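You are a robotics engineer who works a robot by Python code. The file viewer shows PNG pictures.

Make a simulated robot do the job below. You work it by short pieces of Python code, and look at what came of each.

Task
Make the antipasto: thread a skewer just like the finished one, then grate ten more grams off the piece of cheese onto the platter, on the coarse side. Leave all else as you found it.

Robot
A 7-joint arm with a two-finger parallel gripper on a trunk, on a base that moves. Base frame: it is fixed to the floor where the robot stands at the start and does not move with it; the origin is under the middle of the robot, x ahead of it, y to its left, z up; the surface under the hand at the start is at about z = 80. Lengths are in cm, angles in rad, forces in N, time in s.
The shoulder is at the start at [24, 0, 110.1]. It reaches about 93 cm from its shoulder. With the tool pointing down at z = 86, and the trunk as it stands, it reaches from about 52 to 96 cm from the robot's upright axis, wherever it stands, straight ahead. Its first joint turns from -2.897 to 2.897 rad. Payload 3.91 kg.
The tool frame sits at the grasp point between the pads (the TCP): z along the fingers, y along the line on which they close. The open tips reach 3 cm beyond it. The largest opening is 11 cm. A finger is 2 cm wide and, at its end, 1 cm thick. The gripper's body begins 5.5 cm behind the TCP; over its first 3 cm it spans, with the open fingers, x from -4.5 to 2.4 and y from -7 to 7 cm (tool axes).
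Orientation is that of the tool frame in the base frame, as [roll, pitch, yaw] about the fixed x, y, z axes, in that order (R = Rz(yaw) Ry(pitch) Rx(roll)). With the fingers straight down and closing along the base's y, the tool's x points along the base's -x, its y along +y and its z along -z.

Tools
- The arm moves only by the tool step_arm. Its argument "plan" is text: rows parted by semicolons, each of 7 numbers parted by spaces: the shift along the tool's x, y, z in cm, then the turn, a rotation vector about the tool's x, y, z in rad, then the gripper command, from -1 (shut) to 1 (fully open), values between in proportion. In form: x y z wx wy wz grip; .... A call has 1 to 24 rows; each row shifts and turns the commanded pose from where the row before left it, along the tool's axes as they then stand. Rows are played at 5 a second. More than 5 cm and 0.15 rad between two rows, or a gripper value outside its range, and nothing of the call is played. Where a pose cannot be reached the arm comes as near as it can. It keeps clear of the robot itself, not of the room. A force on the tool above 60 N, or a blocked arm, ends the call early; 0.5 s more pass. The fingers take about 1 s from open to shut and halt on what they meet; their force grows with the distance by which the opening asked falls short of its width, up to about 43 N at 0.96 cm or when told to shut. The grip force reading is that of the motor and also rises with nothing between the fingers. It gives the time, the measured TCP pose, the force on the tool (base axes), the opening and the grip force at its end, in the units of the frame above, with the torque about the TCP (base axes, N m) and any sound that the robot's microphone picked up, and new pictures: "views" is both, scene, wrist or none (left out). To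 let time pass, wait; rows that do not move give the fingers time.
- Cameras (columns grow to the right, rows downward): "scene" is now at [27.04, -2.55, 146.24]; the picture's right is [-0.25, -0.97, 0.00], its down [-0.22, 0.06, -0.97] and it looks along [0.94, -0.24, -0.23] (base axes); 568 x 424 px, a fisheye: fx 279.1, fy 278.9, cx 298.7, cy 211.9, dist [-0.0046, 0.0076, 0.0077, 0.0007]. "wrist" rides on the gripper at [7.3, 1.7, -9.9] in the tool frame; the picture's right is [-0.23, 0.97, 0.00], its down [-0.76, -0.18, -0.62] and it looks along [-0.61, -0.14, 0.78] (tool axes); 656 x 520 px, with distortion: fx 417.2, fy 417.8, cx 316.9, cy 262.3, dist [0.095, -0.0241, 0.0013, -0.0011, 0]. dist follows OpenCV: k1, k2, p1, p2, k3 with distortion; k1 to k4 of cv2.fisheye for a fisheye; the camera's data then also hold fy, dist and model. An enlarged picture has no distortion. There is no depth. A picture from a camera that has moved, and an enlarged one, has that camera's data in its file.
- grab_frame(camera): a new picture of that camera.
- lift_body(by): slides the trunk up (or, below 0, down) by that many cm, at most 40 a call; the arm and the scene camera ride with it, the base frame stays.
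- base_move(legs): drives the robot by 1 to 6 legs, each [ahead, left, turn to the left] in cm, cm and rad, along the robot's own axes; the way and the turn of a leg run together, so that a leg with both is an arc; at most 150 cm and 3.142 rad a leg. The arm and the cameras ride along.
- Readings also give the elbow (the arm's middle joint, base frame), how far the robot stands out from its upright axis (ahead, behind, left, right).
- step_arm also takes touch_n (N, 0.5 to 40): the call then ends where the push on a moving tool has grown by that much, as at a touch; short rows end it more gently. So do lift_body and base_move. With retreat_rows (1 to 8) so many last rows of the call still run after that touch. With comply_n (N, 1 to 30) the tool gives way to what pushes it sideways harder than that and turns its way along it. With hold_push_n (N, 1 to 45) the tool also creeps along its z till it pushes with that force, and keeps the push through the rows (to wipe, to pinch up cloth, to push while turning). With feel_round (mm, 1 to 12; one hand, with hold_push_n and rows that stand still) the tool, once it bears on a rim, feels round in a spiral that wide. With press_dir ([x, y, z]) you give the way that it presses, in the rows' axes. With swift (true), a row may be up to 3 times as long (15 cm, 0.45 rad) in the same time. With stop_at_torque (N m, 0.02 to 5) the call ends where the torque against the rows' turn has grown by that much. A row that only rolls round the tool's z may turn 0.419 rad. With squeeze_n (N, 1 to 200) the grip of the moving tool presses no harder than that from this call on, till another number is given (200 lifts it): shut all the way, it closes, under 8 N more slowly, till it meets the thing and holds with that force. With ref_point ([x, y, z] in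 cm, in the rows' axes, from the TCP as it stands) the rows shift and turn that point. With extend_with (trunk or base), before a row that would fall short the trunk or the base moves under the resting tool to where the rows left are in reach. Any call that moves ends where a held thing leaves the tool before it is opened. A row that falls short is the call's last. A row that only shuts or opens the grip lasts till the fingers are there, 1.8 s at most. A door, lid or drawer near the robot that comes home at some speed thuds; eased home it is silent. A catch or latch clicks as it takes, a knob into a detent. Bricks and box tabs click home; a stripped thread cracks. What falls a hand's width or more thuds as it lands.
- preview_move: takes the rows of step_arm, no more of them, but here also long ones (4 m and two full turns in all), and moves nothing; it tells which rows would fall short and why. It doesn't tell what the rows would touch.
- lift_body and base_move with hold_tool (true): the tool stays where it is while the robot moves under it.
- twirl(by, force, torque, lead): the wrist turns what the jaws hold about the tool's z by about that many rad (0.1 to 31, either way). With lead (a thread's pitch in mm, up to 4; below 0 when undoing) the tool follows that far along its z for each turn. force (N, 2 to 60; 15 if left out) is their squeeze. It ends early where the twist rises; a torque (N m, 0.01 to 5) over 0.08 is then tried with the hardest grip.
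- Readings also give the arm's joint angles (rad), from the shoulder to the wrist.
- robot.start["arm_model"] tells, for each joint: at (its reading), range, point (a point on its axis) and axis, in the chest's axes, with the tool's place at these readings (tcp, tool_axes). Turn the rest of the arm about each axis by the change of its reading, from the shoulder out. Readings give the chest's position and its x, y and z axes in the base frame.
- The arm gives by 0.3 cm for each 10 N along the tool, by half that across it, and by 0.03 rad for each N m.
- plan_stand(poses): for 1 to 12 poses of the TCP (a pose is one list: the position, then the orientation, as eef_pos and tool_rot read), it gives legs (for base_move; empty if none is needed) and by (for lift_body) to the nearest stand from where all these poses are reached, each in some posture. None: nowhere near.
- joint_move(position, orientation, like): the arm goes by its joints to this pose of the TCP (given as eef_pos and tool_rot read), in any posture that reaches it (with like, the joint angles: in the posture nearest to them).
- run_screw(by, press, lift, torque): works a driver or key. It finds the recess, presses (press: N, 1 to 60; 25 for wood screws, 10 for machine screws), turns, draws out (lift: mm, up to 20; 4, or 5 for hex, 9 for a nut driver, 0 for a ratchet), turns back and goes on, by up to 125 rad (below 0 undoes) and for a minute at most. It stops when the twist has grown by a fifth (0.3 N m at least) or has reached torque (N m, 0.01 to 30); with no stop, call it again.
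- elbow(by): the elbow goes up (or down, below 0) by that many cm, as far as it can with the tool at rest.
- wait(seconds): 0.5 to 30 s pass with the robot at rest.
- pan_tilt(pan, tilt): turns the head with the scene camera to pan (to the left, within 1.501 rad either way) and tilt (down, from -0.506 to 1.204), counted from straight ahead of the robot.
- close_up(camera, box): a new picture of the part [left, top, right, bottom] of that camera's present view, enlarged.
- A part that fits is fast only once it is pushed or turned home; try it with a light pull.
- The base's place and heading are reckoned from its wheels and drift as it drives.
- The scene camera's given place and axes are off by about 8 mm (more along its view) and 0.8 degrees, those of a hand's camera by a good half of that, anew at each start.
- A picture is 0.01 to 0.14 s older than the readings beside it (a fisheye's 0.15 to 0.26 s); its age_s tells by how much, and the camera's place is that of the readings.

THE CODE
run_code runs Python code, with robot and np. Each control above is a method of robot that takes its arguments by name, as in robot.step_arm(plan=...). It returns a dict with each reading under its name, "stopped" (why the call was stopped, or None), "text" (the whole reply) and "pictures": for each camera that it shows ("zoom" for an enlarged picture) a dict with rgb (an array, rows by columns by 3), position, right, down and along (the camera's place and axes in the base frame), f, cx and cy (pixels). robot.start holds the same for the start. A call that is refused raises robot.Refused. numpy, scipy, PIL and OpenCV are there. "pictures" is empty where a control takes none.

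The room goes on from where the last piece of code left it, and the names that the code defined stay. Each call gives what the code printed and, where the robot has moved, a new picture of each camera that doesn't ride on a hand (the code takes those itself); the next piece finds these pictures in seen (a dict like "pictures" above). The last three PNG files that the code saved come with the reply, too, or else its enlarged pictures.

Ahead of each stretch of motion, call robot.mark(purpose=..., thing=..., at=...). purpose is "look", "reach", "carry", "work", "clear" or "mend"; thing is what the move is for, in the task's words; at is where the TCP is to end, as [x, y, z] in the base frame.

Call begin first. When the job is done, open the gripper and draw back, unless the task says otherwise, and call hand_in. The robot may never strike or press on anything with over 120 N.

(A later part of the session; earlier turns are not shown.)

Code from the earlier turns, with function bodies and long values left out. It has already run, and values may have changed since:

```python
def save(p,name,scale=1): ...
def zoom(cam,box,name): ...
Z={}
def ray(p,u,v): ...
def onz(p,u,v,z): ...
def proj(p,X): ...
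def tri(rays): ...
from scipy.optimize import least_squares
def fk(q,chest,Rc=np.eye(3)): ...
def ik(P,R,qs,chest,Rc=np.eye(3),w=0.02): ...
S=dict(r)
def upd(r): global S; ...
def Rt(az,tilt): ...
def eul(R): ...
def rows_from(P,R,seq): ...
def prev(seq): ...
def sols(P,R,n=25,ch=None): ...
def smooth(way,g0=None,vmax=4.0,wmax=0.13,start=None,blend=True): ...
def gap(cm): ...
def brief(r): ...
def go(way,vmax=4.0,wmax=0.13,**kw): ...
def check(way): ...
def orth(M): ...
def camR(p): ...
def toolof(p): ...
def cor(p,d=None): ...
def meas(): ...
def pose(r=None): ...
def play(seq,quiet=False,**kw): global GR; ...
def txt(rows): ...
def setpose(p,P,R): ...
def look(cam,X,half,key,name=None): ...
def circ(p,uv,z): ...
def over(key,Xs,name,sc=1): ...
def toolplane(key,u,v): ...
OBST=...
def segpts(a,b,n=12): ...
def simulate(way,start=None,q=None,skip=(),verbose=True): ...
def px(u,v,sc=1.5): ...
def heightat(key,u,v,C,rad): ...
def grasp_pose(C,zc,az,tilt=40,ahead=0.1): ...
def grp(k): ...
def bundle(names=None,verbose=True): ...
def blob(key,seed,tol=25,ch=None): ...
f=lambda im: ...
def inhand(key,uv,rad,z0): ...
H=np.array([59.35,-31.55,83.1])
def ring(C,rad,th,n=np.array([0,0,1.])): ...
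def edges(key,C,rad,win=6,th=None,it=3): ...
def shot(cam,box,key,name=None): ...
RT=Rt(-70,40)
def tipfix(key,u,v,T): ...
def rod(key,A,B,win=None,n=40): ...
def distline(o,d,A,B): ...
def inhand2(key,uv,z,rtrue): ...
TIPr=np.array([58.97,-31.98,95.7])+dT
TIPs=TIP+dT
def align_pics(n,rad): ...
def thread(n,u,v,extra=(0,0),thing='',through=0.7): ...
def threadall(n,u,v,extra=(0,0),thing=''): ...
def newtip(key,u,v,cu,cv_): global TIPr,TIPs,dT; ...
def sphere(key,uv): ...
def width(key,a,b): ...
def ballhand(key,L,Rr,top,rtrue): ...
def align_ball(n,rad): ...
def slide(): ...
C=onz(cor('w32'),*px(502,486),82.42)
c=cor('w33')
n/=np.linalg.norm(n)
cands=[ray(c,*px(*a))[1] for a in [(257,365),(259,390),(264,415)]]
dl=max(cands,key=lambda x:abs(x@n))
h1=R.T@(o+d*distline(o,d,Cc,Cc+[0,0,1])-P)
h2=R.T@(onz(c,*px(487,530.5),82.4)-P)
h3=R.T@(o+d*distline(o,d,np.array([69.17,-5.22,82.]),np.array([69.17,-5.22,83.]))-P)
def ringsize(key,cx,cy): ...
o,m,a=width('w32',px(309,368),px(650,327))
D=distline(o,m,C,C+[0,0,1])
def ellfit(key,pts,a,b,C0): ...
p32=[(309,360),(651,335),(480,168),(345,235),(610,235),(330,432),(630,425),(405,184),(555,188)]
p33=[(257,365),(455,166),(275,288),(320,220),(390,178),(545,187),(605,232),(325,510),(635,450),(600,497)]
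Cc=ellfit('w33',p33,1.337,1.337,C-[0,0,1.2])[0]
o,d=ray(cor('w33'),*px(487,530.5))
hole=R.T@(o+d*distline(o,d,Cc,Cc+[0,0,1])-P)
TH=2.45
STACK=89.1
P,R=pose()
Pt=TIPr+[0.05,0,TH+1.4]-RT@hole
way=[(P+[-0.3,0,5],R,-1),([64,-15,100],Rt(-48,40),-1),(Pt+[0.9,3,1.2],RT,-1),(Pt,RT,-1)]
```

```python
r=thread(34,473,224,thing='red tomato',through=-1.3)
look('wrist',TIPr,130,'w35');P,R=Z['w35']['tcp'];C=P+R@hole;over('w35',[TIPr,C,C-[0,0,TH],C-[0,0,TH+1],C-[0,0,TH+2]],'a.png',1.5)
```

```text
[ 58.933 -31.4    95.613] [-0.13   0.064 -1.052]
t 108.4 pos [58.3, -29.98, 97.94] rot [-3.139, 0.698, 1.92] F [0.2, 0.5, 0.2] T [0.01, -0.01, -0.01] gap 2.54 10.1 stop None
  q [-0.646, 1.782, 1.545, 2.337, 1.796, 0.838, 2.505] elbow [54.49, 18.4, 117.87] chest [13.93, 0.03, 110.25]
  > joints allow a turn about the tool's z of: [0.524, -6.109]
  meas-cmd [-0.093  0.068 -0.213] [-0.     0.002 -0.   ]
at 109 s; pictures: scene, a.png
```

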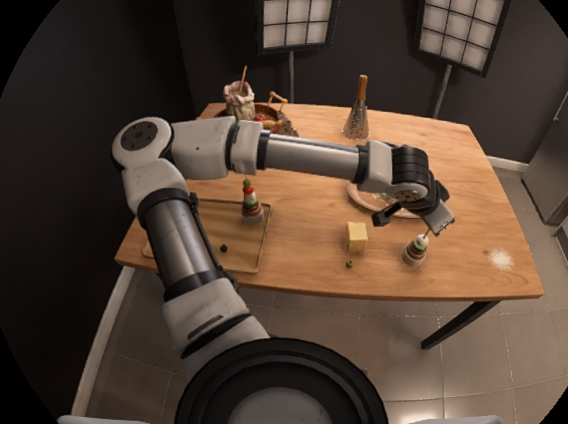

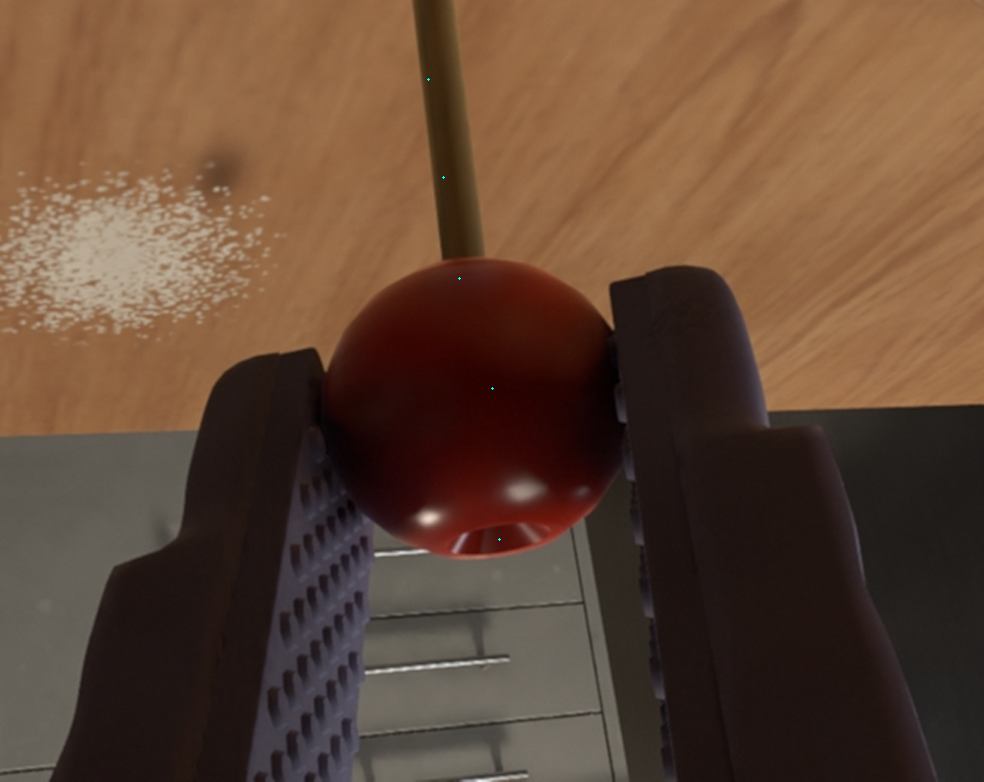

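```python
r=slide()
P,R=meas();C=P+R@hole;print(C)
look('wrist',C-[0,0,1],150,'w36','a.png')
OLI=np.array([57.97,-14.5,82.05])
P,R=pose();g=gap(4.6)
for az,tl in ((-70,40),(-85,40),(-80,30),(-75,25)):
    Pg,Rg=grasp_pose(OLI,80.42,az,tl)
    way=[(P-R[:,2]*5+[-0.3,0.8,0],R,g),([57.5,-19,95],Rt((az-70)/2,(tl+40)/2),g),(Pg+[-0.2,1.2,5.5],Rg,g),(Pg,Rg,gap(3.5))]
    simulate(way);prev(way)
```

```text
t 111.3 pos [58.48, -30.0, 92.6] rot [-3.141, 0.698, 1.92] F [-0.1, 0.2, 0.2] T [0.02, -0.01, 0.0] gap 2.54 10.1 stop None
  q [-0.623, 1.702, 1.684, 2.334, 1.977, 0.806, 2.457] elbow [55.05, 18.07, 114.43] chest [13.93, 0.03, 110.25]
  > joints allow a turn about the tool's z of: [0.873, -6.283]
  meas-cmd [-0.037  0.162 -0.063] [-0.     0.001  0.001]
[ 58.882 -31.339  91.75 ]
rows 9 err 0.0 elbow [ 41.264  31.755 109.064] min z 109.1 q [-1.161  1.575  1.966  2.445  1.988  0.625  2.975] 
  {'cheese': (1.0, 'fing'), 'sk': (0.5, 'fing'), 'hold': (8.2, 'fing'), 'table': (3.9, 'cam')}
every row is in reach
rows 9 err 3.22 elbow [ 48.234  20.582 127.434] min z 115.1 q [-0.783  2.134  2.326  2.338  2.862 -0.096  1.99 ] 
  {'cheese': (0.6, 'fing'), 'sk': (0.5, 'fing'), 'hold': (8.2, 'fing'), 'table': (3.9, 'cam')}
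would fall short: row 2, 3, 4 (row 2: joint 7 at its end (1 is at the shoulder); short by 0.7 cm and 0.017 rad; another posture of the arm reaches the last pose; with extend_with the robot looks for a place from which the rows are in reach)
rows 8 err 2.02 elbow [ 48.882  18.76  128.55 ] min z 115.5 q [-0.732  2.164  2.248  2.378  1.67   0.18   3.002] 
  {'cheese': (0.6, 'fing'), 'sk': (0.7, 'fing'), 'hold': (8.4, 'fing'), 'table': (6.3, 'cam')}
would fall short: row 3, 4 (row 3: joint 7 at its end (1 is at the shoulder); short by 7.6 cm and 0.122 rad; another posture of the arm reaches the last pose; with extend_with the robot looks for a place from which the rows are in reach)
rows 8 err 0.38 elbow [ 48.122  25.541 118.752] min z 115.5 q [-0.905  1.847  1.969  2.383  1.757  0.668  2.945] 
  {'cheese': (0.7, 'fing'), 'sk': (0.7, 'fing'), 'hold': (8.3, 'fing'), 'table': (7.4, 'cam')}
would fall short: row 3, 4 (row 3: joint 7 at its end (1 is at the shoulder); short by 3.2 cm and 0.052 rad; another posture of the arm reaches the last pose; with extend_with the robot looks for a place from which the rows are in reach)
at 111 s; pictures: scene, a.png
```

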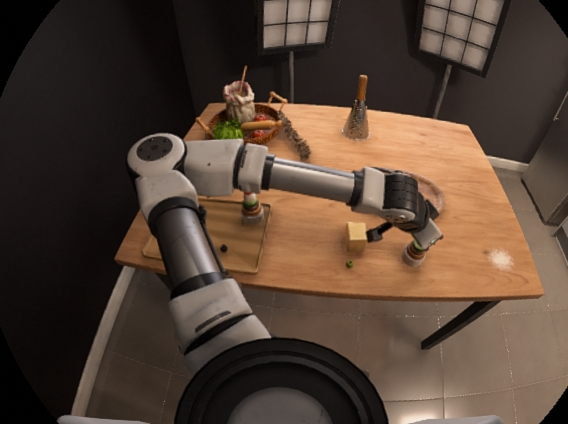

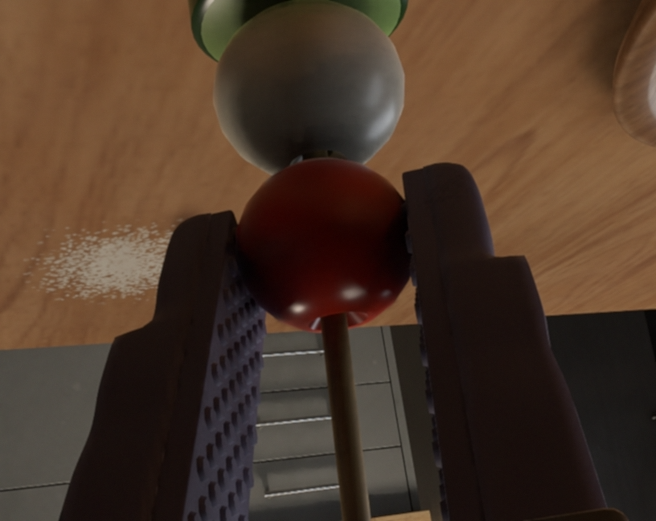

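```python
P,R=pose();P0=P-[0,0,0.25];g=gap(4.8)
Pg,Rg=grasp_pose(OLI,80.42,-63)
way=[(P0-R[:,2]*4+[-0.4,1.0,0],R,g),([57.3,-19,94],Rt(-66,40),gap(4)),(Pg+[-0.6,1.2,5.5],Rg,gap(3.6))]
simulate(way+[(Pg,Rg,gap(3.4))]);prev(way+[(Pg,Rg,g)])
robot.mark(purpose="clear",thing="red tomato",at=list(way[0][0]))
r=play([(P0,R,-1),(P0,R,g)],quiet=True)
robot.mark(purpose="reach",thing="green olive",at=list(Pg))
r=play(smooth(way,vmax=3.0)+[way[-1]]*2)
look('wrist',OLI-[0,0,1],100,'w37');over('w37',[OLI],'a.png',1.5)
look('scene',H+[0,0,6],36,'s37');over('s37',[TIPs,H+[0,0,8.4]],'b.png',1.5)
look('wrist',[64.6,-16.9,82.7],150,'w37c','c.png');
```

```text
rows 8 err 0.0 elbow [ 41.237  31.744 108.509] min z 108.5 q [-1.161  1.561  1.977  2.49   2.185  0.676  2.713] 
  {'cheese': (1.3, 'fing'), 'sk': (0.9, 'fing'), 'hold': (8.2, 'fing'), 'table': (3.9, 'cam')}
every row is in reach
t 114.5 pos [56.92, -12.04, 88.52] rot [-3.14, 0.699, 2.035] F [-0.3, -0.1, 0.3] T [-0.01, 0.02, 0.0] gap 3.54 0.1 stop None
  q [-1.232, 1.705, 1.838, 2.552, 1.95, 0.635, 2.791] elbow [39.2, 32.75, 114.19] chest [13.93, 0.03, 110.3]
  > mean force: [-0.04, 0.68, -0.27]
  > joints allow a turn about the tool's z of: [0.873, -6.283]
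  meas-cmd [ 0.105  0.145 -0.227] [-0.001  0.    -0.007]
at 115 s; pictures: scene, a.png, b.png, c.png
```

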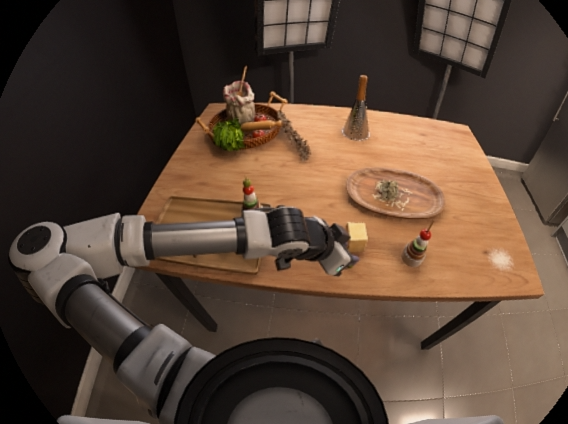

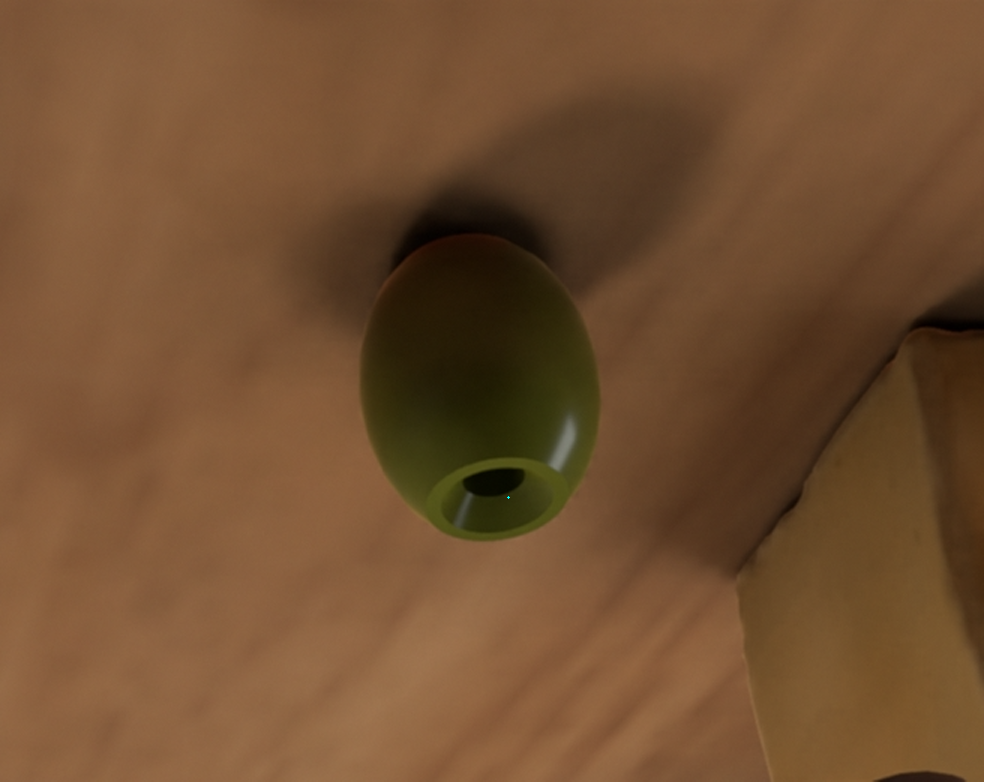

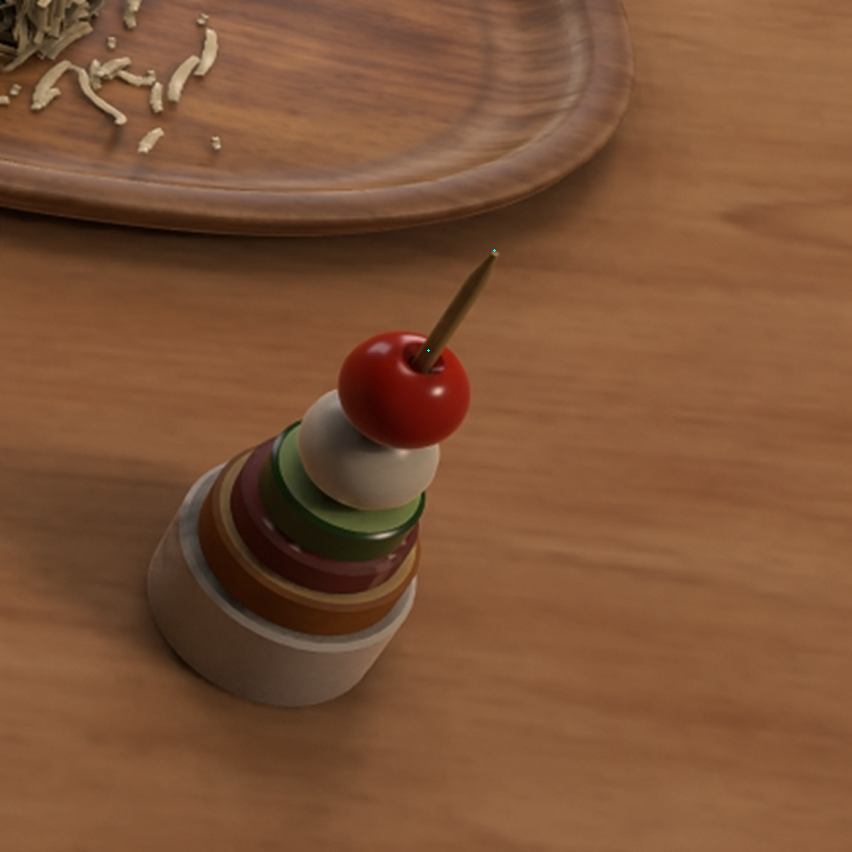

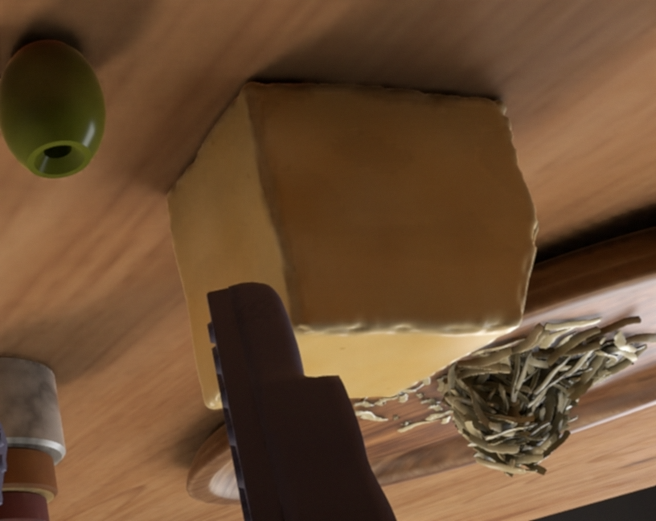

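```python
newtip('s37',494,254,215.5,142.5)
C=onz(cor('w37'),*px(498,500),82.1);print(C,tri([ray(cor('w37'),*px(498,500)),ray(cor('s9t'),446,413)]))
o,m,a=width('w37',px(361,392),px(598,372));D=distline(o,m,C,C+[0,0,1]);print(o+m*D,D*np.sin(a))
print([onz(cor('w37c'),u,v,80) for u,v in [(246,83),(166,197),(503,100)]])
Pg,Rg=grasp_pose(C[:2]-[0.05,0.13],80.46,-63)
r=play(smooth([(Pg,Rg,gap(3.2))],vmax=2.2)+[(Pg,Rg,gap(3.2)),(Pg,Rg,-1)],squeeze_n=7)
look('wrist',OLI-[0,0,1],100,'w38');over('w38',[C],'a.png',1.5)
shot('wrist',None,'w38f','b.png');
```

```text
tip [ 58.791 -31.175  95.72 ] ref [0.018 0.003 0.   ]
[ 57.872 -14.465  82.1  ] (array([ 57.904, -14.468,  82.117]), [0.03550336001280878, 0.03550336001280897])
[ 57.873 -14.465  81.053] 0.9404873986757268
[array([ 62.09 , -14.891,  80.   ]), array([ 61.941, -19.024,  80.   ]), array([ 68.295, -14.932,  80.   ])]
t 117.3 pos [57.35, -13.34, 83.17] rot [3.141, 0.7, 2.043] F [-0.8, 0.2, -0.8] T [-0.01, 0.03, -0.03] gap 1.86 9.4 stop None
  q [-1.169, 1.559, 1.981, 2.494, 2.187, 0.675, 2.716] elbow [41.09, 31.88, 108.22] chest [13.93, 0.03, 110.3]
  > mean force: [0.06, 0.09, -0.11]
  > joints allow a turn about the tool's z of: [1.222, -6.283]
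  meas-cmd [ 0.08   0.106 -0.135] [-0.001 -0.     0.001]
at 117 s; pictures: scene, a.png, b.png
```

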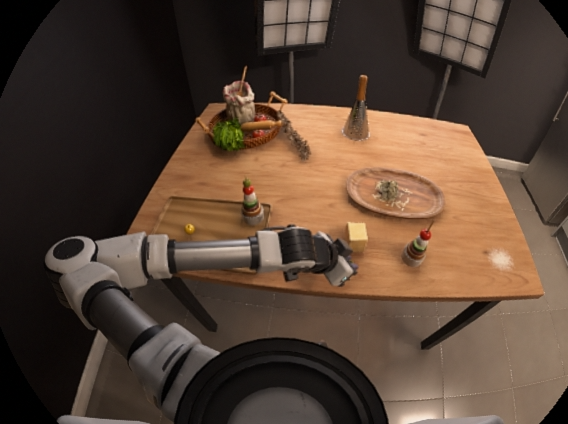

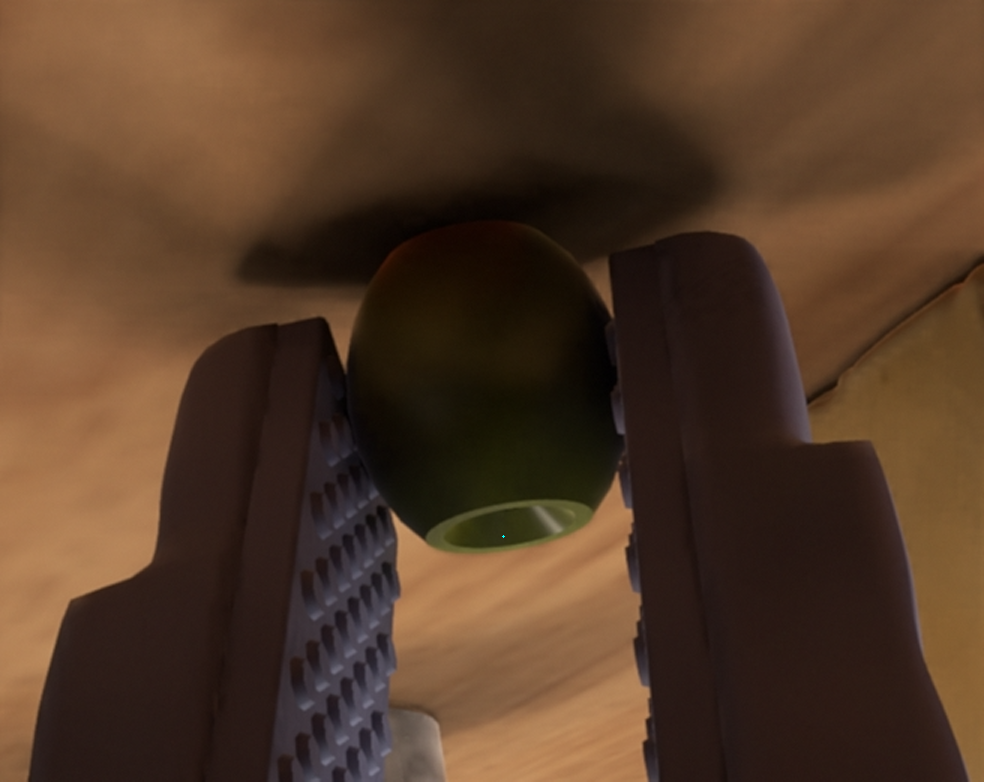

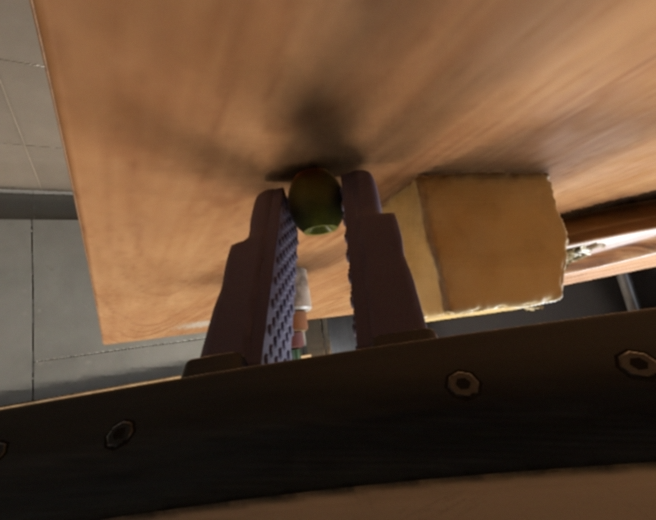

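```python
shot('wrist',[375,150,595,335],'w38c','c.png')
Ca,ra,e=edges('w37',C,0.55,win=4);Cb,rb_,e2=edges('w38',onz(cor('w38'),*px(508,527),82.1),0.55,win=4);print(Ca,ra,e,Cb,rb_,e2)
c=cor('w38');P,R=Z['w38']['tcp'];o,d=ray(c,*px(508,527))
h1=R.T@(o+(Cb-o)*ra/rb_-P);h2=R.T@(Cb-P);h3=R.T@(o+d*distline(o,d,np.array([57.89,-14.47,82.]),np.array([57.89,-14.47,83.]))-P);print(h1,h2,h3)
hole=0.4*h1+0.1*h2+0.5*h3;assert np.linalg.norm(h1-h3)<0.45
TH=2.15;STACK=91.4
P,R=pose()
Pt=TIPr+[0.05,-0.05,TH+1.5]-RT@hole
way=[(P+[-0.1,-0.6,6],R,-1),([57.5,-21,98.5],Rt(-67,40),-1),(Pt+[0,2.5,1.0],RT,-1),(Pt,RT,-1)]
simulate(way);prev(way)
robot.mark(purpose="carry",thing="green olive",at=list(np.r_[H[:2],STACK+TH]-RT@hole))
r=play(smooth(way,vmax=3.2)+[way[-1]]*2)
align_ball(39,0.95)
```

```text
[ 57.862 -14.469  82.1  ] 0.5621018018619042 0.02148534105634433 [ 57.846 -14.256  82.1  ] 0.5564999009011559 0.03265153371775506
[-0.146  0.038  1.622] [-0.071  0.055  1.509] [-0.195  0.021  1.694]
rows 8 err 0.0 elbow [ 53.761  17.985 120.1  ] min z 109.9 q [-0.643  1.84   1.503  2.314  1.71   0.828  2.527] 
  {'cheese': (2.3, 'fing'), 'sk': (2.1, 'fing'), 'table': (5.9, 'cam')}
every row is in reach
t 119.9 pos [58.3, -30.26, 100.38] rot [-3.135, 0.701, 1.917] F [0.1, 0.0, 0.4] T [0.04, -0.02, -0.01] gap 1.86 9.4 stop None
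  q [-0.648, 1.845, 1.513, 2.316, 1.707, 0.81, 2.534] elbow [53.63, 18.05, 120.53] chest [13.94, 0.03, 110.45]
  > mean force: [0.37, -0.7, -0.51]
  > joints allow a turn about the tool's z of: [0.524, -5.934]
  meas-cmd [-0.01   0.027 -0.102] [-0.004  0.004 -0.006]
hole [ 58.749 -31.435  99.232] tip [ 58.721 -31.405  95.68 ]
at 120 s; pictures: scene, c.png, a.png, b.png
```

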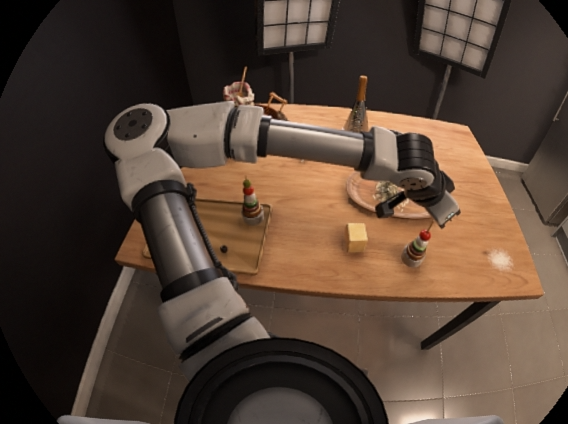

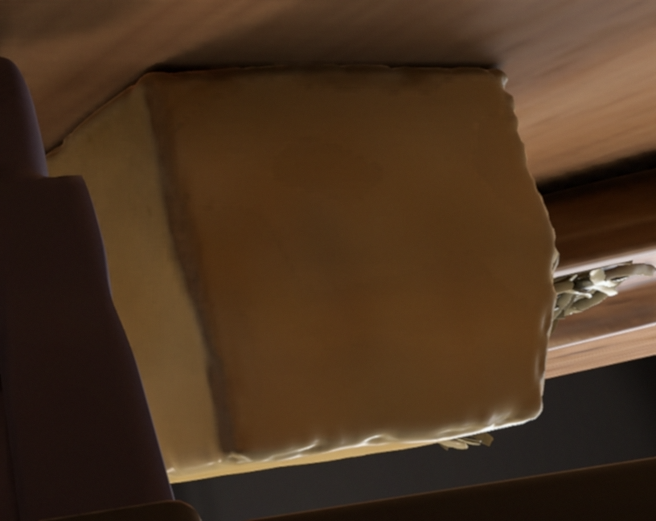

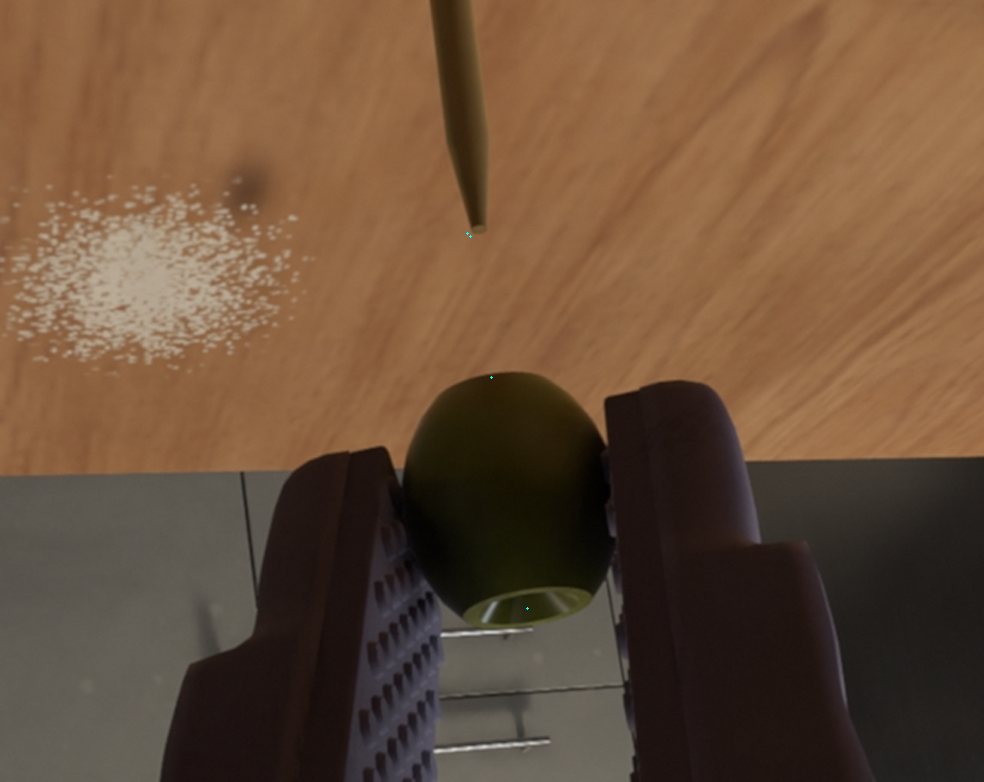

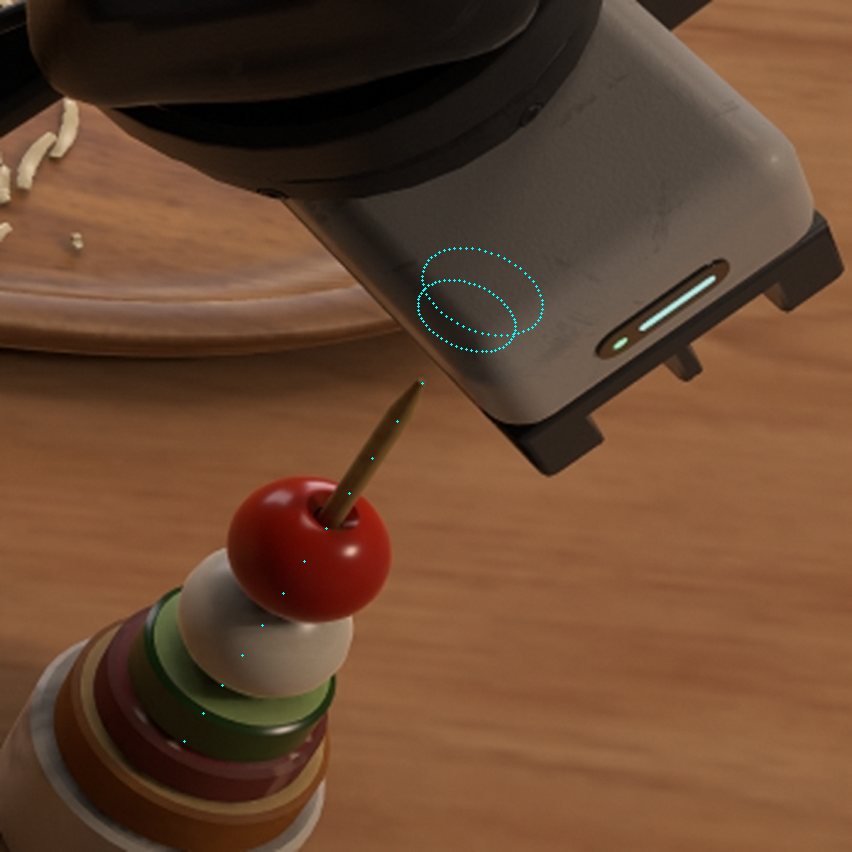

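```python
r=thread(39,478,229,extra=(-0.04,0.1),thing='green olive',through=-1.0)
look('wrist',TIPr,130,'w40');P,R=Z['w40']['tcp'];C=P+R@hole;over('w40',[TIPr,C,C-[0,0,TH],C-[0,0,TH+1],C-[0,0,TH+2]],'a.png',1.5)
```

```text
[ 58.821 -31.374  95.665] [ 0.072  0.062 -1.416]
t 121.7 pos [58.39, -30.07, 97.75] rot [-3.133, 0.701, 1.919] F [0.5, 0.9, -0.6] T [0.01, 0.02, 0.02] gap 1.86 9.5 stop None
  q [-0.642, 1.81, 1.58, 2.328, 1.796, 0.787, 2.505] elbow [54.21, 18.18, 118.97] chest [13.94, 0.02, 110.45]
  > joints allow a turn about the tool's z of: [0.524, -6.109]
  meas-cmd [ 0.024  0.12  -0.21 ] [-0.005  0.004 -0.006]
at 122 s; pictures: scene, a.png
```

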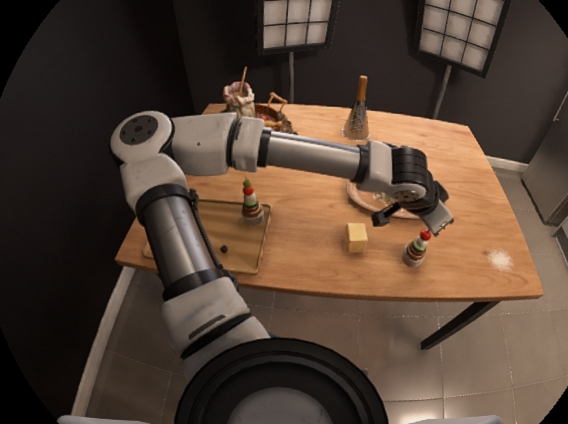

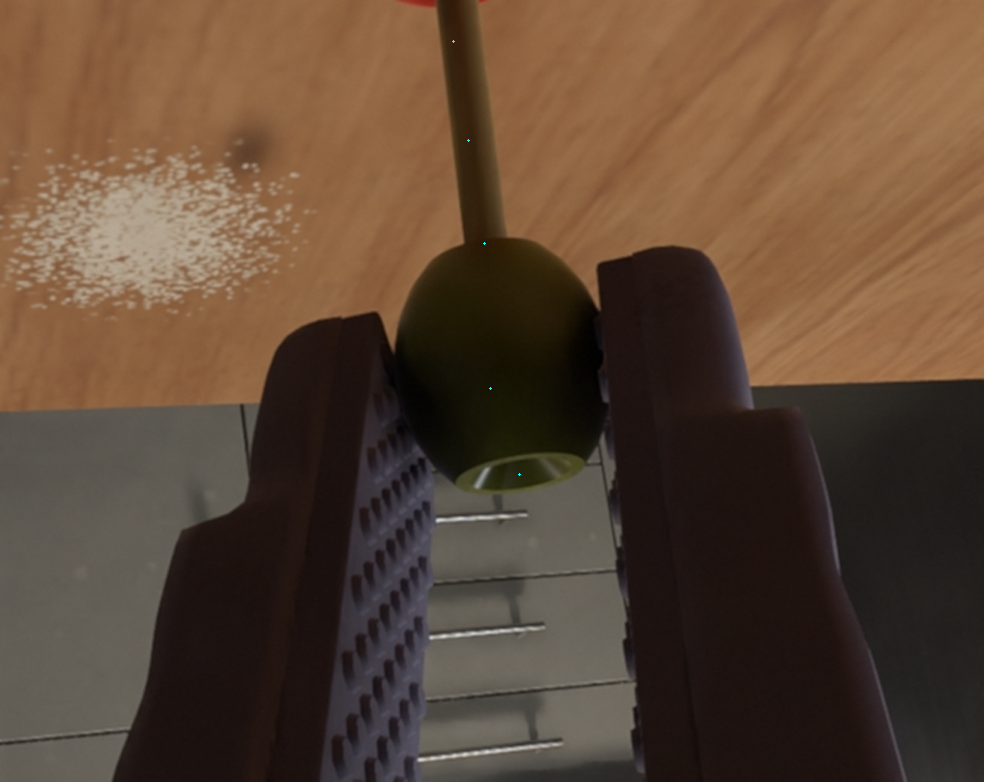

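```python
STACK=91.25
r=slide()
P,R=meas();C=P+R@hole;print(C)
look('wrist',C-[0,0,1],150,'w41','a.png')
shot('scene',[322,72,393,143],'s41');save(Z['s41'],'b.png',1.7)
print({a:v for a,v in Z['s41'].items() if a not in('rgb','tcp','cmd')})
```

```text
t 123.3 pos [58.5, -30.14, 94.79] rot [-3.137, 0.703, 1.916] F [0.2, -0.3, 4.0] T [-0.04, -0.02, 0.0] gap 1.86 9.2 stop None
  q [-0.627, 1.766, 1.656, 2.33, 1.904, 0.77, 2.47] elbow [54.82, 17.82, 117.09] chest [13.93, 0.03, 110.46]
  > joints allow a turn about the tool's z of: [0.698, -6.283]
  meas-cmd [-0.048  0.101 -0.083] [-0.005  0.002 -0.006]
[ 58.858 -31.275  93.577]
{'position': array([ 25.48,  -0.41, 140.51]), 'right': array([-0.05 , -0.999,  0.   ]), 'down': array([-0.751,  0.037, -0.659]), 'along': array([ 0.658, -0.033, -0.752]), 'f': 1770.8, 'cx': -134.0, 'cy': 1015.5, 'age_s': 0.225, 'cam': 'scene'}
at 123 s; pictures: scene, a.png, b.png
```

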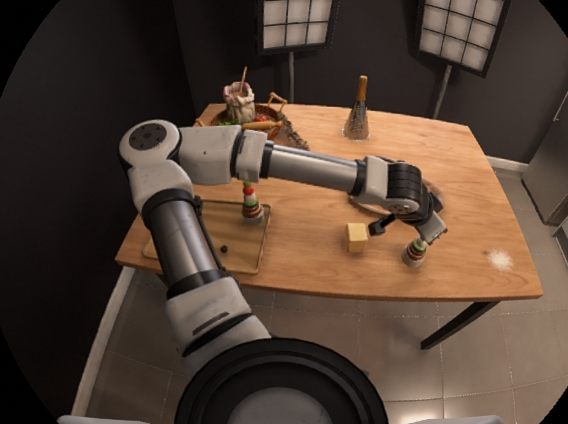

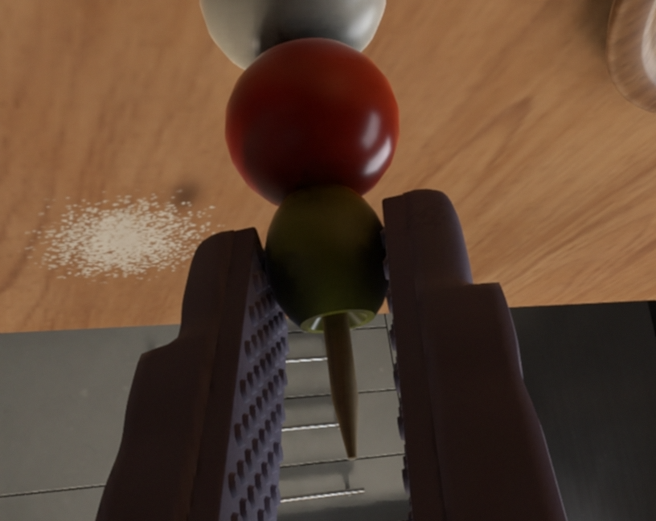

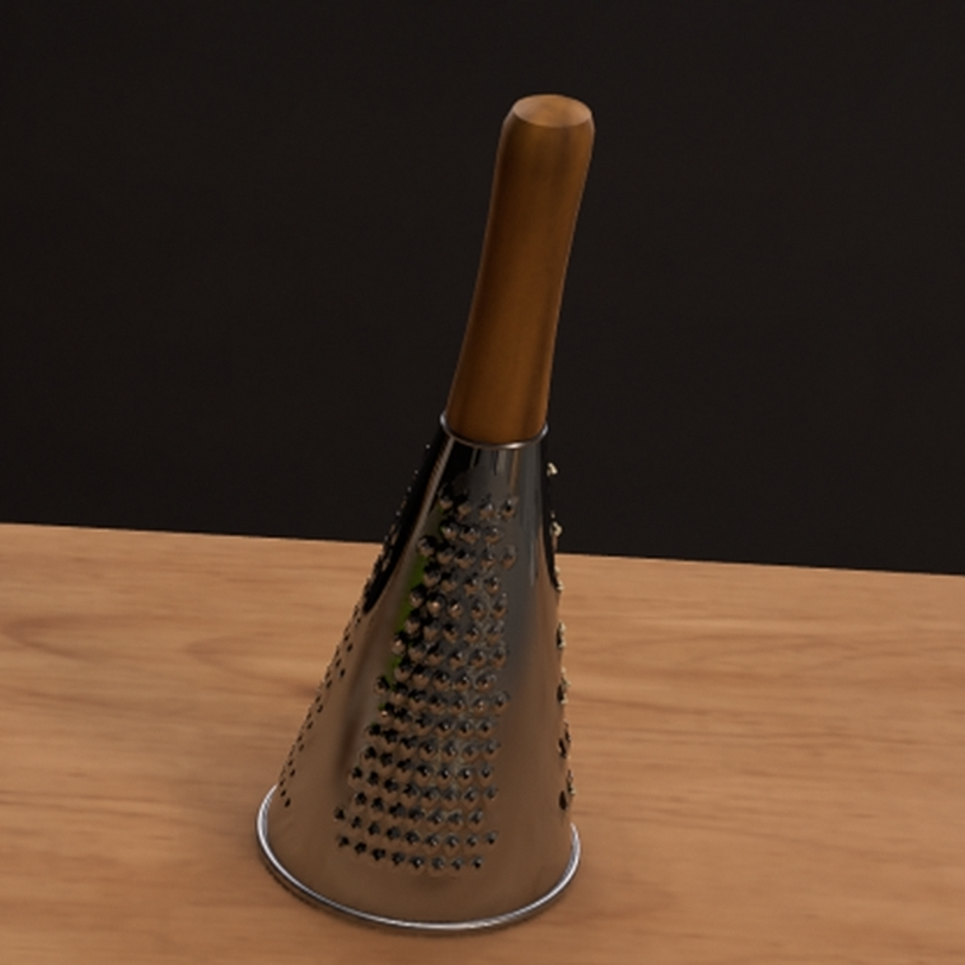

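```python
c=cor('s41');q=lambda u,v:px(u,v,1.7)
gb,e=circ(c,[q(*a) for a in [(262,825),(275,795),(275,868),(330,908),(430,927),(500,919),(560,885),(577,850)]],80.2);print(gb,e)
GC=np.r_[gb[:2],80.]
def axh(key,u,v,C):
    o,d=ray(cor(key),u,v);X,er=tri([(o,d),(C,np.array([0,0,1.]))]);return round(X[2],2),round(2*er[0],2)
print('cone top',axh('s41',*q(441,417),GC),axh('s41',*q(549,427),GC),'handle top',axh('s41',*q(552,110),GC),axh('s41',*q(503,128),GC),axh('s41',*q(595,135),GC),'mid',axh('s41',*q(480,270),GC),axh('s41',*q(566,275),GC))
print('wall',[axh('s41',*q(*a),GC) for a in [(276,786),(362,603),(438,430),(572,820),(548,440)]])
def oncone(key,u,v,C,r0=5.3,r1=1.55,h=15.5):
    o,d=ray(cor(key),u,v)
    for t in np.arange(5,150,0.02):
        X=o+t*d
        if np.hypot(*(X-C)[:2])<r0+(r1-r0)*(X[2]-C[2])/h: return round(np.degrees(np.arctan2(*(X-C)[1::-1])),1),round(X[2],1)
for a in [(340,840),(478,862),(447,503),(508,507),(287,802),(563,801),(563,745),(555,528)]:print(a,oncone('s41',*q(*a),GC))
c=cor('pl')
print('platter outer',[onz(c,u,v,81.6)[:2] for u,v in [(28,262),(180,174),(400,207),(521,330),(450,397),(330,406),(150,376)]])
print('platter inner',[onz(c,u,v,80.6)[:2] for u,v in [(85,275),(200,208),(370,235),(455,320),(400,372),(300,377),(160,345)]])
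print('heap',[onz(c,u,v,z)[:2] for u,v,z in [(140,278,80.6),(160,318,80.6),(220,330,80.6),(272,290,80.6),(240,232,81.5),(175,238,81),(343,285,80.6),(322,312,80.6),(290,365,80.6),(324,364,80.6)]])
```

```text
[115.086 -26.398   5.313] 0.1060320223194422
cone top (np.float64(94.74), 1.6) (np.float64(94.81), 1.67) handle top (np.float64(103.8), 0.01) (np.float64(103.2), 1.25) (np.float64(103.25), 1.33) mid (np.float64(99.22), 1.2) (np.float64(99.33), 1.29)
wall [(np.float64(81.59), 4.99), (np.float64(88.46), 3.08), (np.float64(94.33), 1.62), (np.float64(81.78), 4.97), (np.float64(94.41), 1.72)]
(340, 840) (np.float64(133.2), np.float64(82.3))
(478, 862) (np.float64(-169.5), np.float64(82.3))
(447, 503) (np.float64(138.0), np.float64(93.0))
(508, 507) (np.float64(-170.9), np.float64(93.1))
(287, 802) (np.float64(96.3), np.float64(82.0))
(563, 801) (np.float64(-117.7), np.float64(82.9))
(563, 745) (np.float64(-114.2), np.float64(84.7))
(555, 528) (np.float64(-109.3), np.float64(91.7))
platter outer [array([ 83.323, -17.174]), array([ 91.831, -29.4  ]), array([ 87.774, -43.96 ]), array([ 76.033, -47.646]), array([ 70.782, -41.083]), array([ 70.362, -33.583]), array([ 73.115, -23.222])]
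platter inner [array([ 82.943, -21.116]), array([ 89.286, -30.474]), array([ 86.086, -41.625]), array([ 77.937, -44.516]), array([ 73.681, -39.393]), array([ 73.509, -32.988]), array([ 76.494, -24.8  ])]
heap [array([ 82.522, -24.767]), array([ 78.833, -25.314]), array([ 77.637, -28.97 ]), array([ 81.078, -33.338]), array([ 85.786, -32.182]), array([ 85.881, -27.818]), array([ 81.36 , -38.219]), array([ 78.968, -36.061]), array([ 74.512, -32.646]), array([ 74.514, -34.819])]
at 123 s; pictures: none, as the robot has not moved
```

```python
c=cor('all');print('edge',[onz(c,u,v,80)[:2] for u,v in [(47,392),(250,414),(490,439),(376,268),(140,256)]])
print([onz(cor('ch'),u,v,80)[:2] for u,v in [(5,474),(560,528)]])
# cheese profile on its left face
def onplane(key,u,v,X0,n):
    o,d=ray(cor(key),u,v);return o+d*((np.array(X0)-o)@n)/(d@np.array(n))
print([onplane('w38c',u,v,[65,-14.9,80],[0,1,0]) for u,v in [(146,75),(503,70),(525,150),(545,210),(556,265),(546,350),(541,415),(222,462),(175,250)]])
print([onplane('w37c',u,v,[65,-14.9,80],[0,1,0]) for u,v in [(246,83),(503,100),(520,165),(537,225),(520,325),(295,332)]])
OBST.update(gr=((115.1,-26.4),1.5,104),grb=((115.1,-26.4),5,86),basket=((112,17),14,100),sk=((59.1,-31.3),1.5,95.8))
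for bx,by in ((28,0),(26,-6),(25,-10)):
    ch=np.array(S['chest position'])+[bx,by,0];q_=np.array(S['joint angles'])
    for Pp,Rr in (([62+bx,-24+by,104],Rt(-50,25)),([80+bx,-24+by,110],Rt(-10,5)),([113,-26,109],Rt(0,0)),([115.1,-26.4,101],Rt(0,0)),([112,-28,107],Rt(20,0)),([95,-34,107],Rt(90,0)),([79.6,-39,102],Rt(160,0)),([79.6,-39,111],Rt(160,0))):
        q_,e=ik(np.array(Pp,float),Rr,q_,ch);print(bx,by,round(e,2),q_,fk(q_,ch)[2][3])
print(robot.plan_stand(poses=[[115.1,-26.4,101]+eul(Rt(0,0)),[113,-26,109]+eul(Rt(0,0)),[79.6,-39,102]+eul(Rt(160,0))])['text'])
print(robot.plan_stand(poses=[[115.1,-26.4,101]+eul(Rt(0,0)),[113,-26,109]+eul(Rt(0,0)),[79.6,-39,102]+eul(Rt(160,0)),[62.5,-17,84]+eul(Rt(180,-50))])['text'])
```

```text
edge [array([60.055, 49.025]), array([ 50.956, -11.032]), array([ 41.942, -72.361]), array([125.424, -84.983]), array([142.508,  37.082])]
[array([52.593, -0.46 ]), array([ 46.902, -41.174])]
[array([ 62.257, -14.9  ,  80.028]), array([ 68.433, -14.9  ,  80.052]), array([ 68.424, -14.9  ,  81.338]), array([ 68.484, -14.9  ,  82.282]), array([ 68.4  , -14.9  ,  83.121]), array([ 67.786, -14.9  ,  84.336]), array([ 67.383, -14.9  ,  85.229]), array([ 62.16 , -14.9  ,  85.266]), array([ 62.132, -14.9  ,  82.485])]
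[array([ 62.096, -14.9  ,  79.993]), array([ 68.26 , -14.9  ,  80.025]), array([ 68.246, -14.9  ,  81.598]), array([ 68.267, -14.9  ,  83.005]), array([ 67.164, -14.9  ,  85.234]), array([ 62.044, -14.9  ,  85.241])]
28 0 0.0 [-0.692  1.968  1.403  2.205  1.441  1.127  2.411] [ 79.53   18.392 124.93 ]
28 0 0.0 [-0.253  1.978  1.574  1.249  1.247  1.635  2.303] [ 84.822   4.885 124.703]
28 0 0.0 [-0.012  1.91   1.654  0.8    1.268  1.747  2.342] [ 86.017  -3.066 122.158]
28 0 0.0 [0.009 1.797 1.704 0.771 1.319 1.642 2.368] [ 87.082  -3.788 118.081]
28 0 0.0 [-0.003  1.898  1.682  0.855  1.251  1.703  1.938] [ 86.153  -3.386 121.662]
28 0 0.0 [-0.106  2.164  1.771  1.501  0.96   1.445  0.278] [ 82.36   -0.202 130.012]
28 0 0.0 [ 0.009  2.164  1.716  1.836  1.016  1.305 -1.375] [ 82.024  -3.735 130.17 ]
28 0 0.0 [-0.02   2.164  1.51   1.722  0.976  1.536 -1.361] [ 81.715  -2.898 130.773]
26 -6 0.0 [-0.692  1.968  1.403  2.205  1.441  1.127  2.411] [ 77.53   12.392 124.93 ]
26 -6 0.0 [-0.253  1.978  1.574  1.249  1.247  1.635  2.303] [ 82.822  -1.115 124.703]
26 -6 0.0 [-0.118  1.91   1.649  0.818  1.268  1.746  2.428] [ 84.139  -5.464 122.198]
26 -6 0.0 [-0.092  1.798  1.699  0.788  1.32   1.641  2.452] [ 85.28   -6.218 118.117]
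26 -6 0.0 [-0.116  1.901  1.675  0.889  1.249  1.699  2.017] [ 84.277  -5.487 121.79 ]
26 -6 0.0 [-0.272  2.164  1.722  1.578  0.973  1.442  0.351] [ 79.898  -1.24  130.155]
26 -6 0.0 [-0.192  2.164  1.644  1.959  1.031  1.3   -1.32 ] [ 80.035  -3.701 130.382]
26 -6 0.0 [-0.223  2.164  1.434  1.844  0.965  1.529 -1.3  ] [ 79.541  -2.832 130.995]
25 -10 0.0 [-0.692  1.968  1.403  2.205  1.441  1.127  2.411] [ 76.53    8.392 124.93 ]
25 -10 0.0 [-0.253  1.978  1.574  1.249  1.247  1.635  2.303] [ 81.822  -5.115 124.703]
25 -10 0.0 [-0.186  1.911  1.645  0.829  1.269  1.746  2.485] [ 83.019  -7.13  122.217]
25 -10 0.0 [-0.158  1.798  1.696  0.799  1.321  1.64   2.506] [ 84.215  -7.885 118.136]
25 -10 0.0 [-0.19   1.903  1.67   0.91   1.248  1.697  2.069] [ 83.125  -6.965 121.861]
25 -10 0.0 [-0.379  2.164  1.693  1.623  0.979  1.44   0.404] [ 78.174  -2.098 130.237]
25 -10 0.0 [-0.326  2.164  1.6    2.033  1.037  1.297 -1.274] [ 78.385  -3.748 130.511]
25 -10 0.0 [-0.358  2.164  1.386  1.916  0.954  1.525 -1.25 ] [ 77.752  -2.878 131.131]
legs: [[37.5, 0.0, 0.0], [0.0, 0.0, -0.262]]
by: 0.0
legs: [[37.5, 15.0, 0.0], [0.0, 0.0, -0.262]]
by: 0.0
at 123 s; pictures: scene
```

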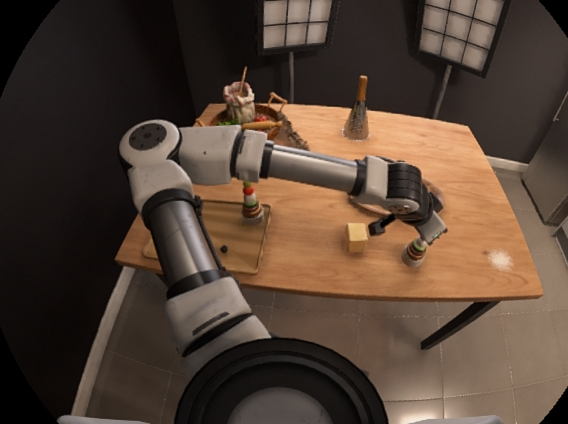

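```python
P,R=pose();g=gap(4.8)
for b in ([28,0,0],[26,-4,0]):
    b=np.array(b,float)
    way=[(P-R[:,2]*4.5+[-0.3,0.8,0],R,g),([62,-24,105],Rt(-50,28),gap(6)),([76,-25,110],Rt(-10,4),gap(7))]
    rest=[(np.array(p_)-b,r_,g) for p_,r_ in (([113,-26,109],Rt(0,0)),([115.1,-26.4,108],Rt(0,0)),([115.1,-26.4,101],Rt(0,0)),([112,-28,107],Rt(20,0)),([95,-34,107],Rt(90,0)),([79.6,-39,102],Rt(160,0)),([79.6,-39,111],Rt(160,0)))]
    prev(way+rest)
sc=shot('scene',None,'sfull');print([onz(cor('sfull'),u,v,122) for u,v in [(65,421),(160,419),(470,418),(285,340),(175,420),(390,420)]])
```

```text
every row is in reach
every row is in reach
[array([ 22.631,  14.69 , 122.   ]), array([ 24.541,   7.213, 122.   ]), array([ 23.384, -11.613, 122.   ]), array([ 30.166,  -0.437, 122.   ]), array([ 24.647,   6.213, 122.   ]), array([ 24.548,  -6.337, 122.   ])]
at 123 s; pictures: scene
```

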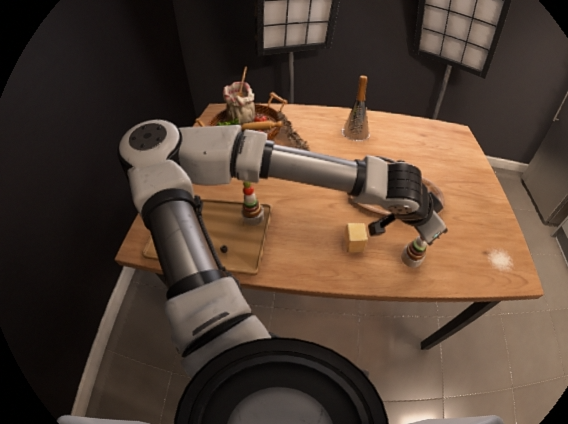

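```python
P,R=pose();g=gap(4.8)
way=[(P-R[:,2]*5+[-0.2,0.5,0],R,g),([63,-24,105.5],Rt(-50,28),gap(6)),([82,-25.5,110],Rt(0,0),gap(7))]
simulate(way)
robot.mark(purpose="clear",thing="green olive",at=list(way[0][0]))
r=play([(P+[0,0,0.1],R,g)],quiet=True)
robot.mark(purpose="reach",thing="grater",at=[115.1,-26.4,101.5])
r=play(smooth(way)+[way[-1]])
look('scene',H+[0,0,6],36,'s42','a.png')
shot('wrist',None,'w42','b.png')
look('wrist',GC+[0,0,6],110,'w42g','c.png');
```

```text
rows 14 err 0.0 elbow [ 57.039   0.093 125.027] min z 118.2 q [-0.108  2.002  1.721  1.003  1.129  1.682  2.254] 
  {'sk': (-0.9, 'fing')}
t 127.5 pos [82.06, -25.26, 109.81] rot [3.141, -0.009, 3.137] F [0.1, -0.6, 0.3] T [0.03, -0.01, 0.01] gap 6.94 0.1 stop None
  q [-0.115, 1.916, 1.567, 0.997, 1.272, 1.765, 2.234] elbow [57.88, 0.04, 122.59] chest [13.97, 0.03, 110.22]
  > joints allow a turn about the tool's z of: [0.698, -5.236]
  meas-cmd [ 0.073  0.212 -0.314] [ 0.001  0.009 -0.004]
at 127 s; pictures: scene, a.png, b.png, c.png
```

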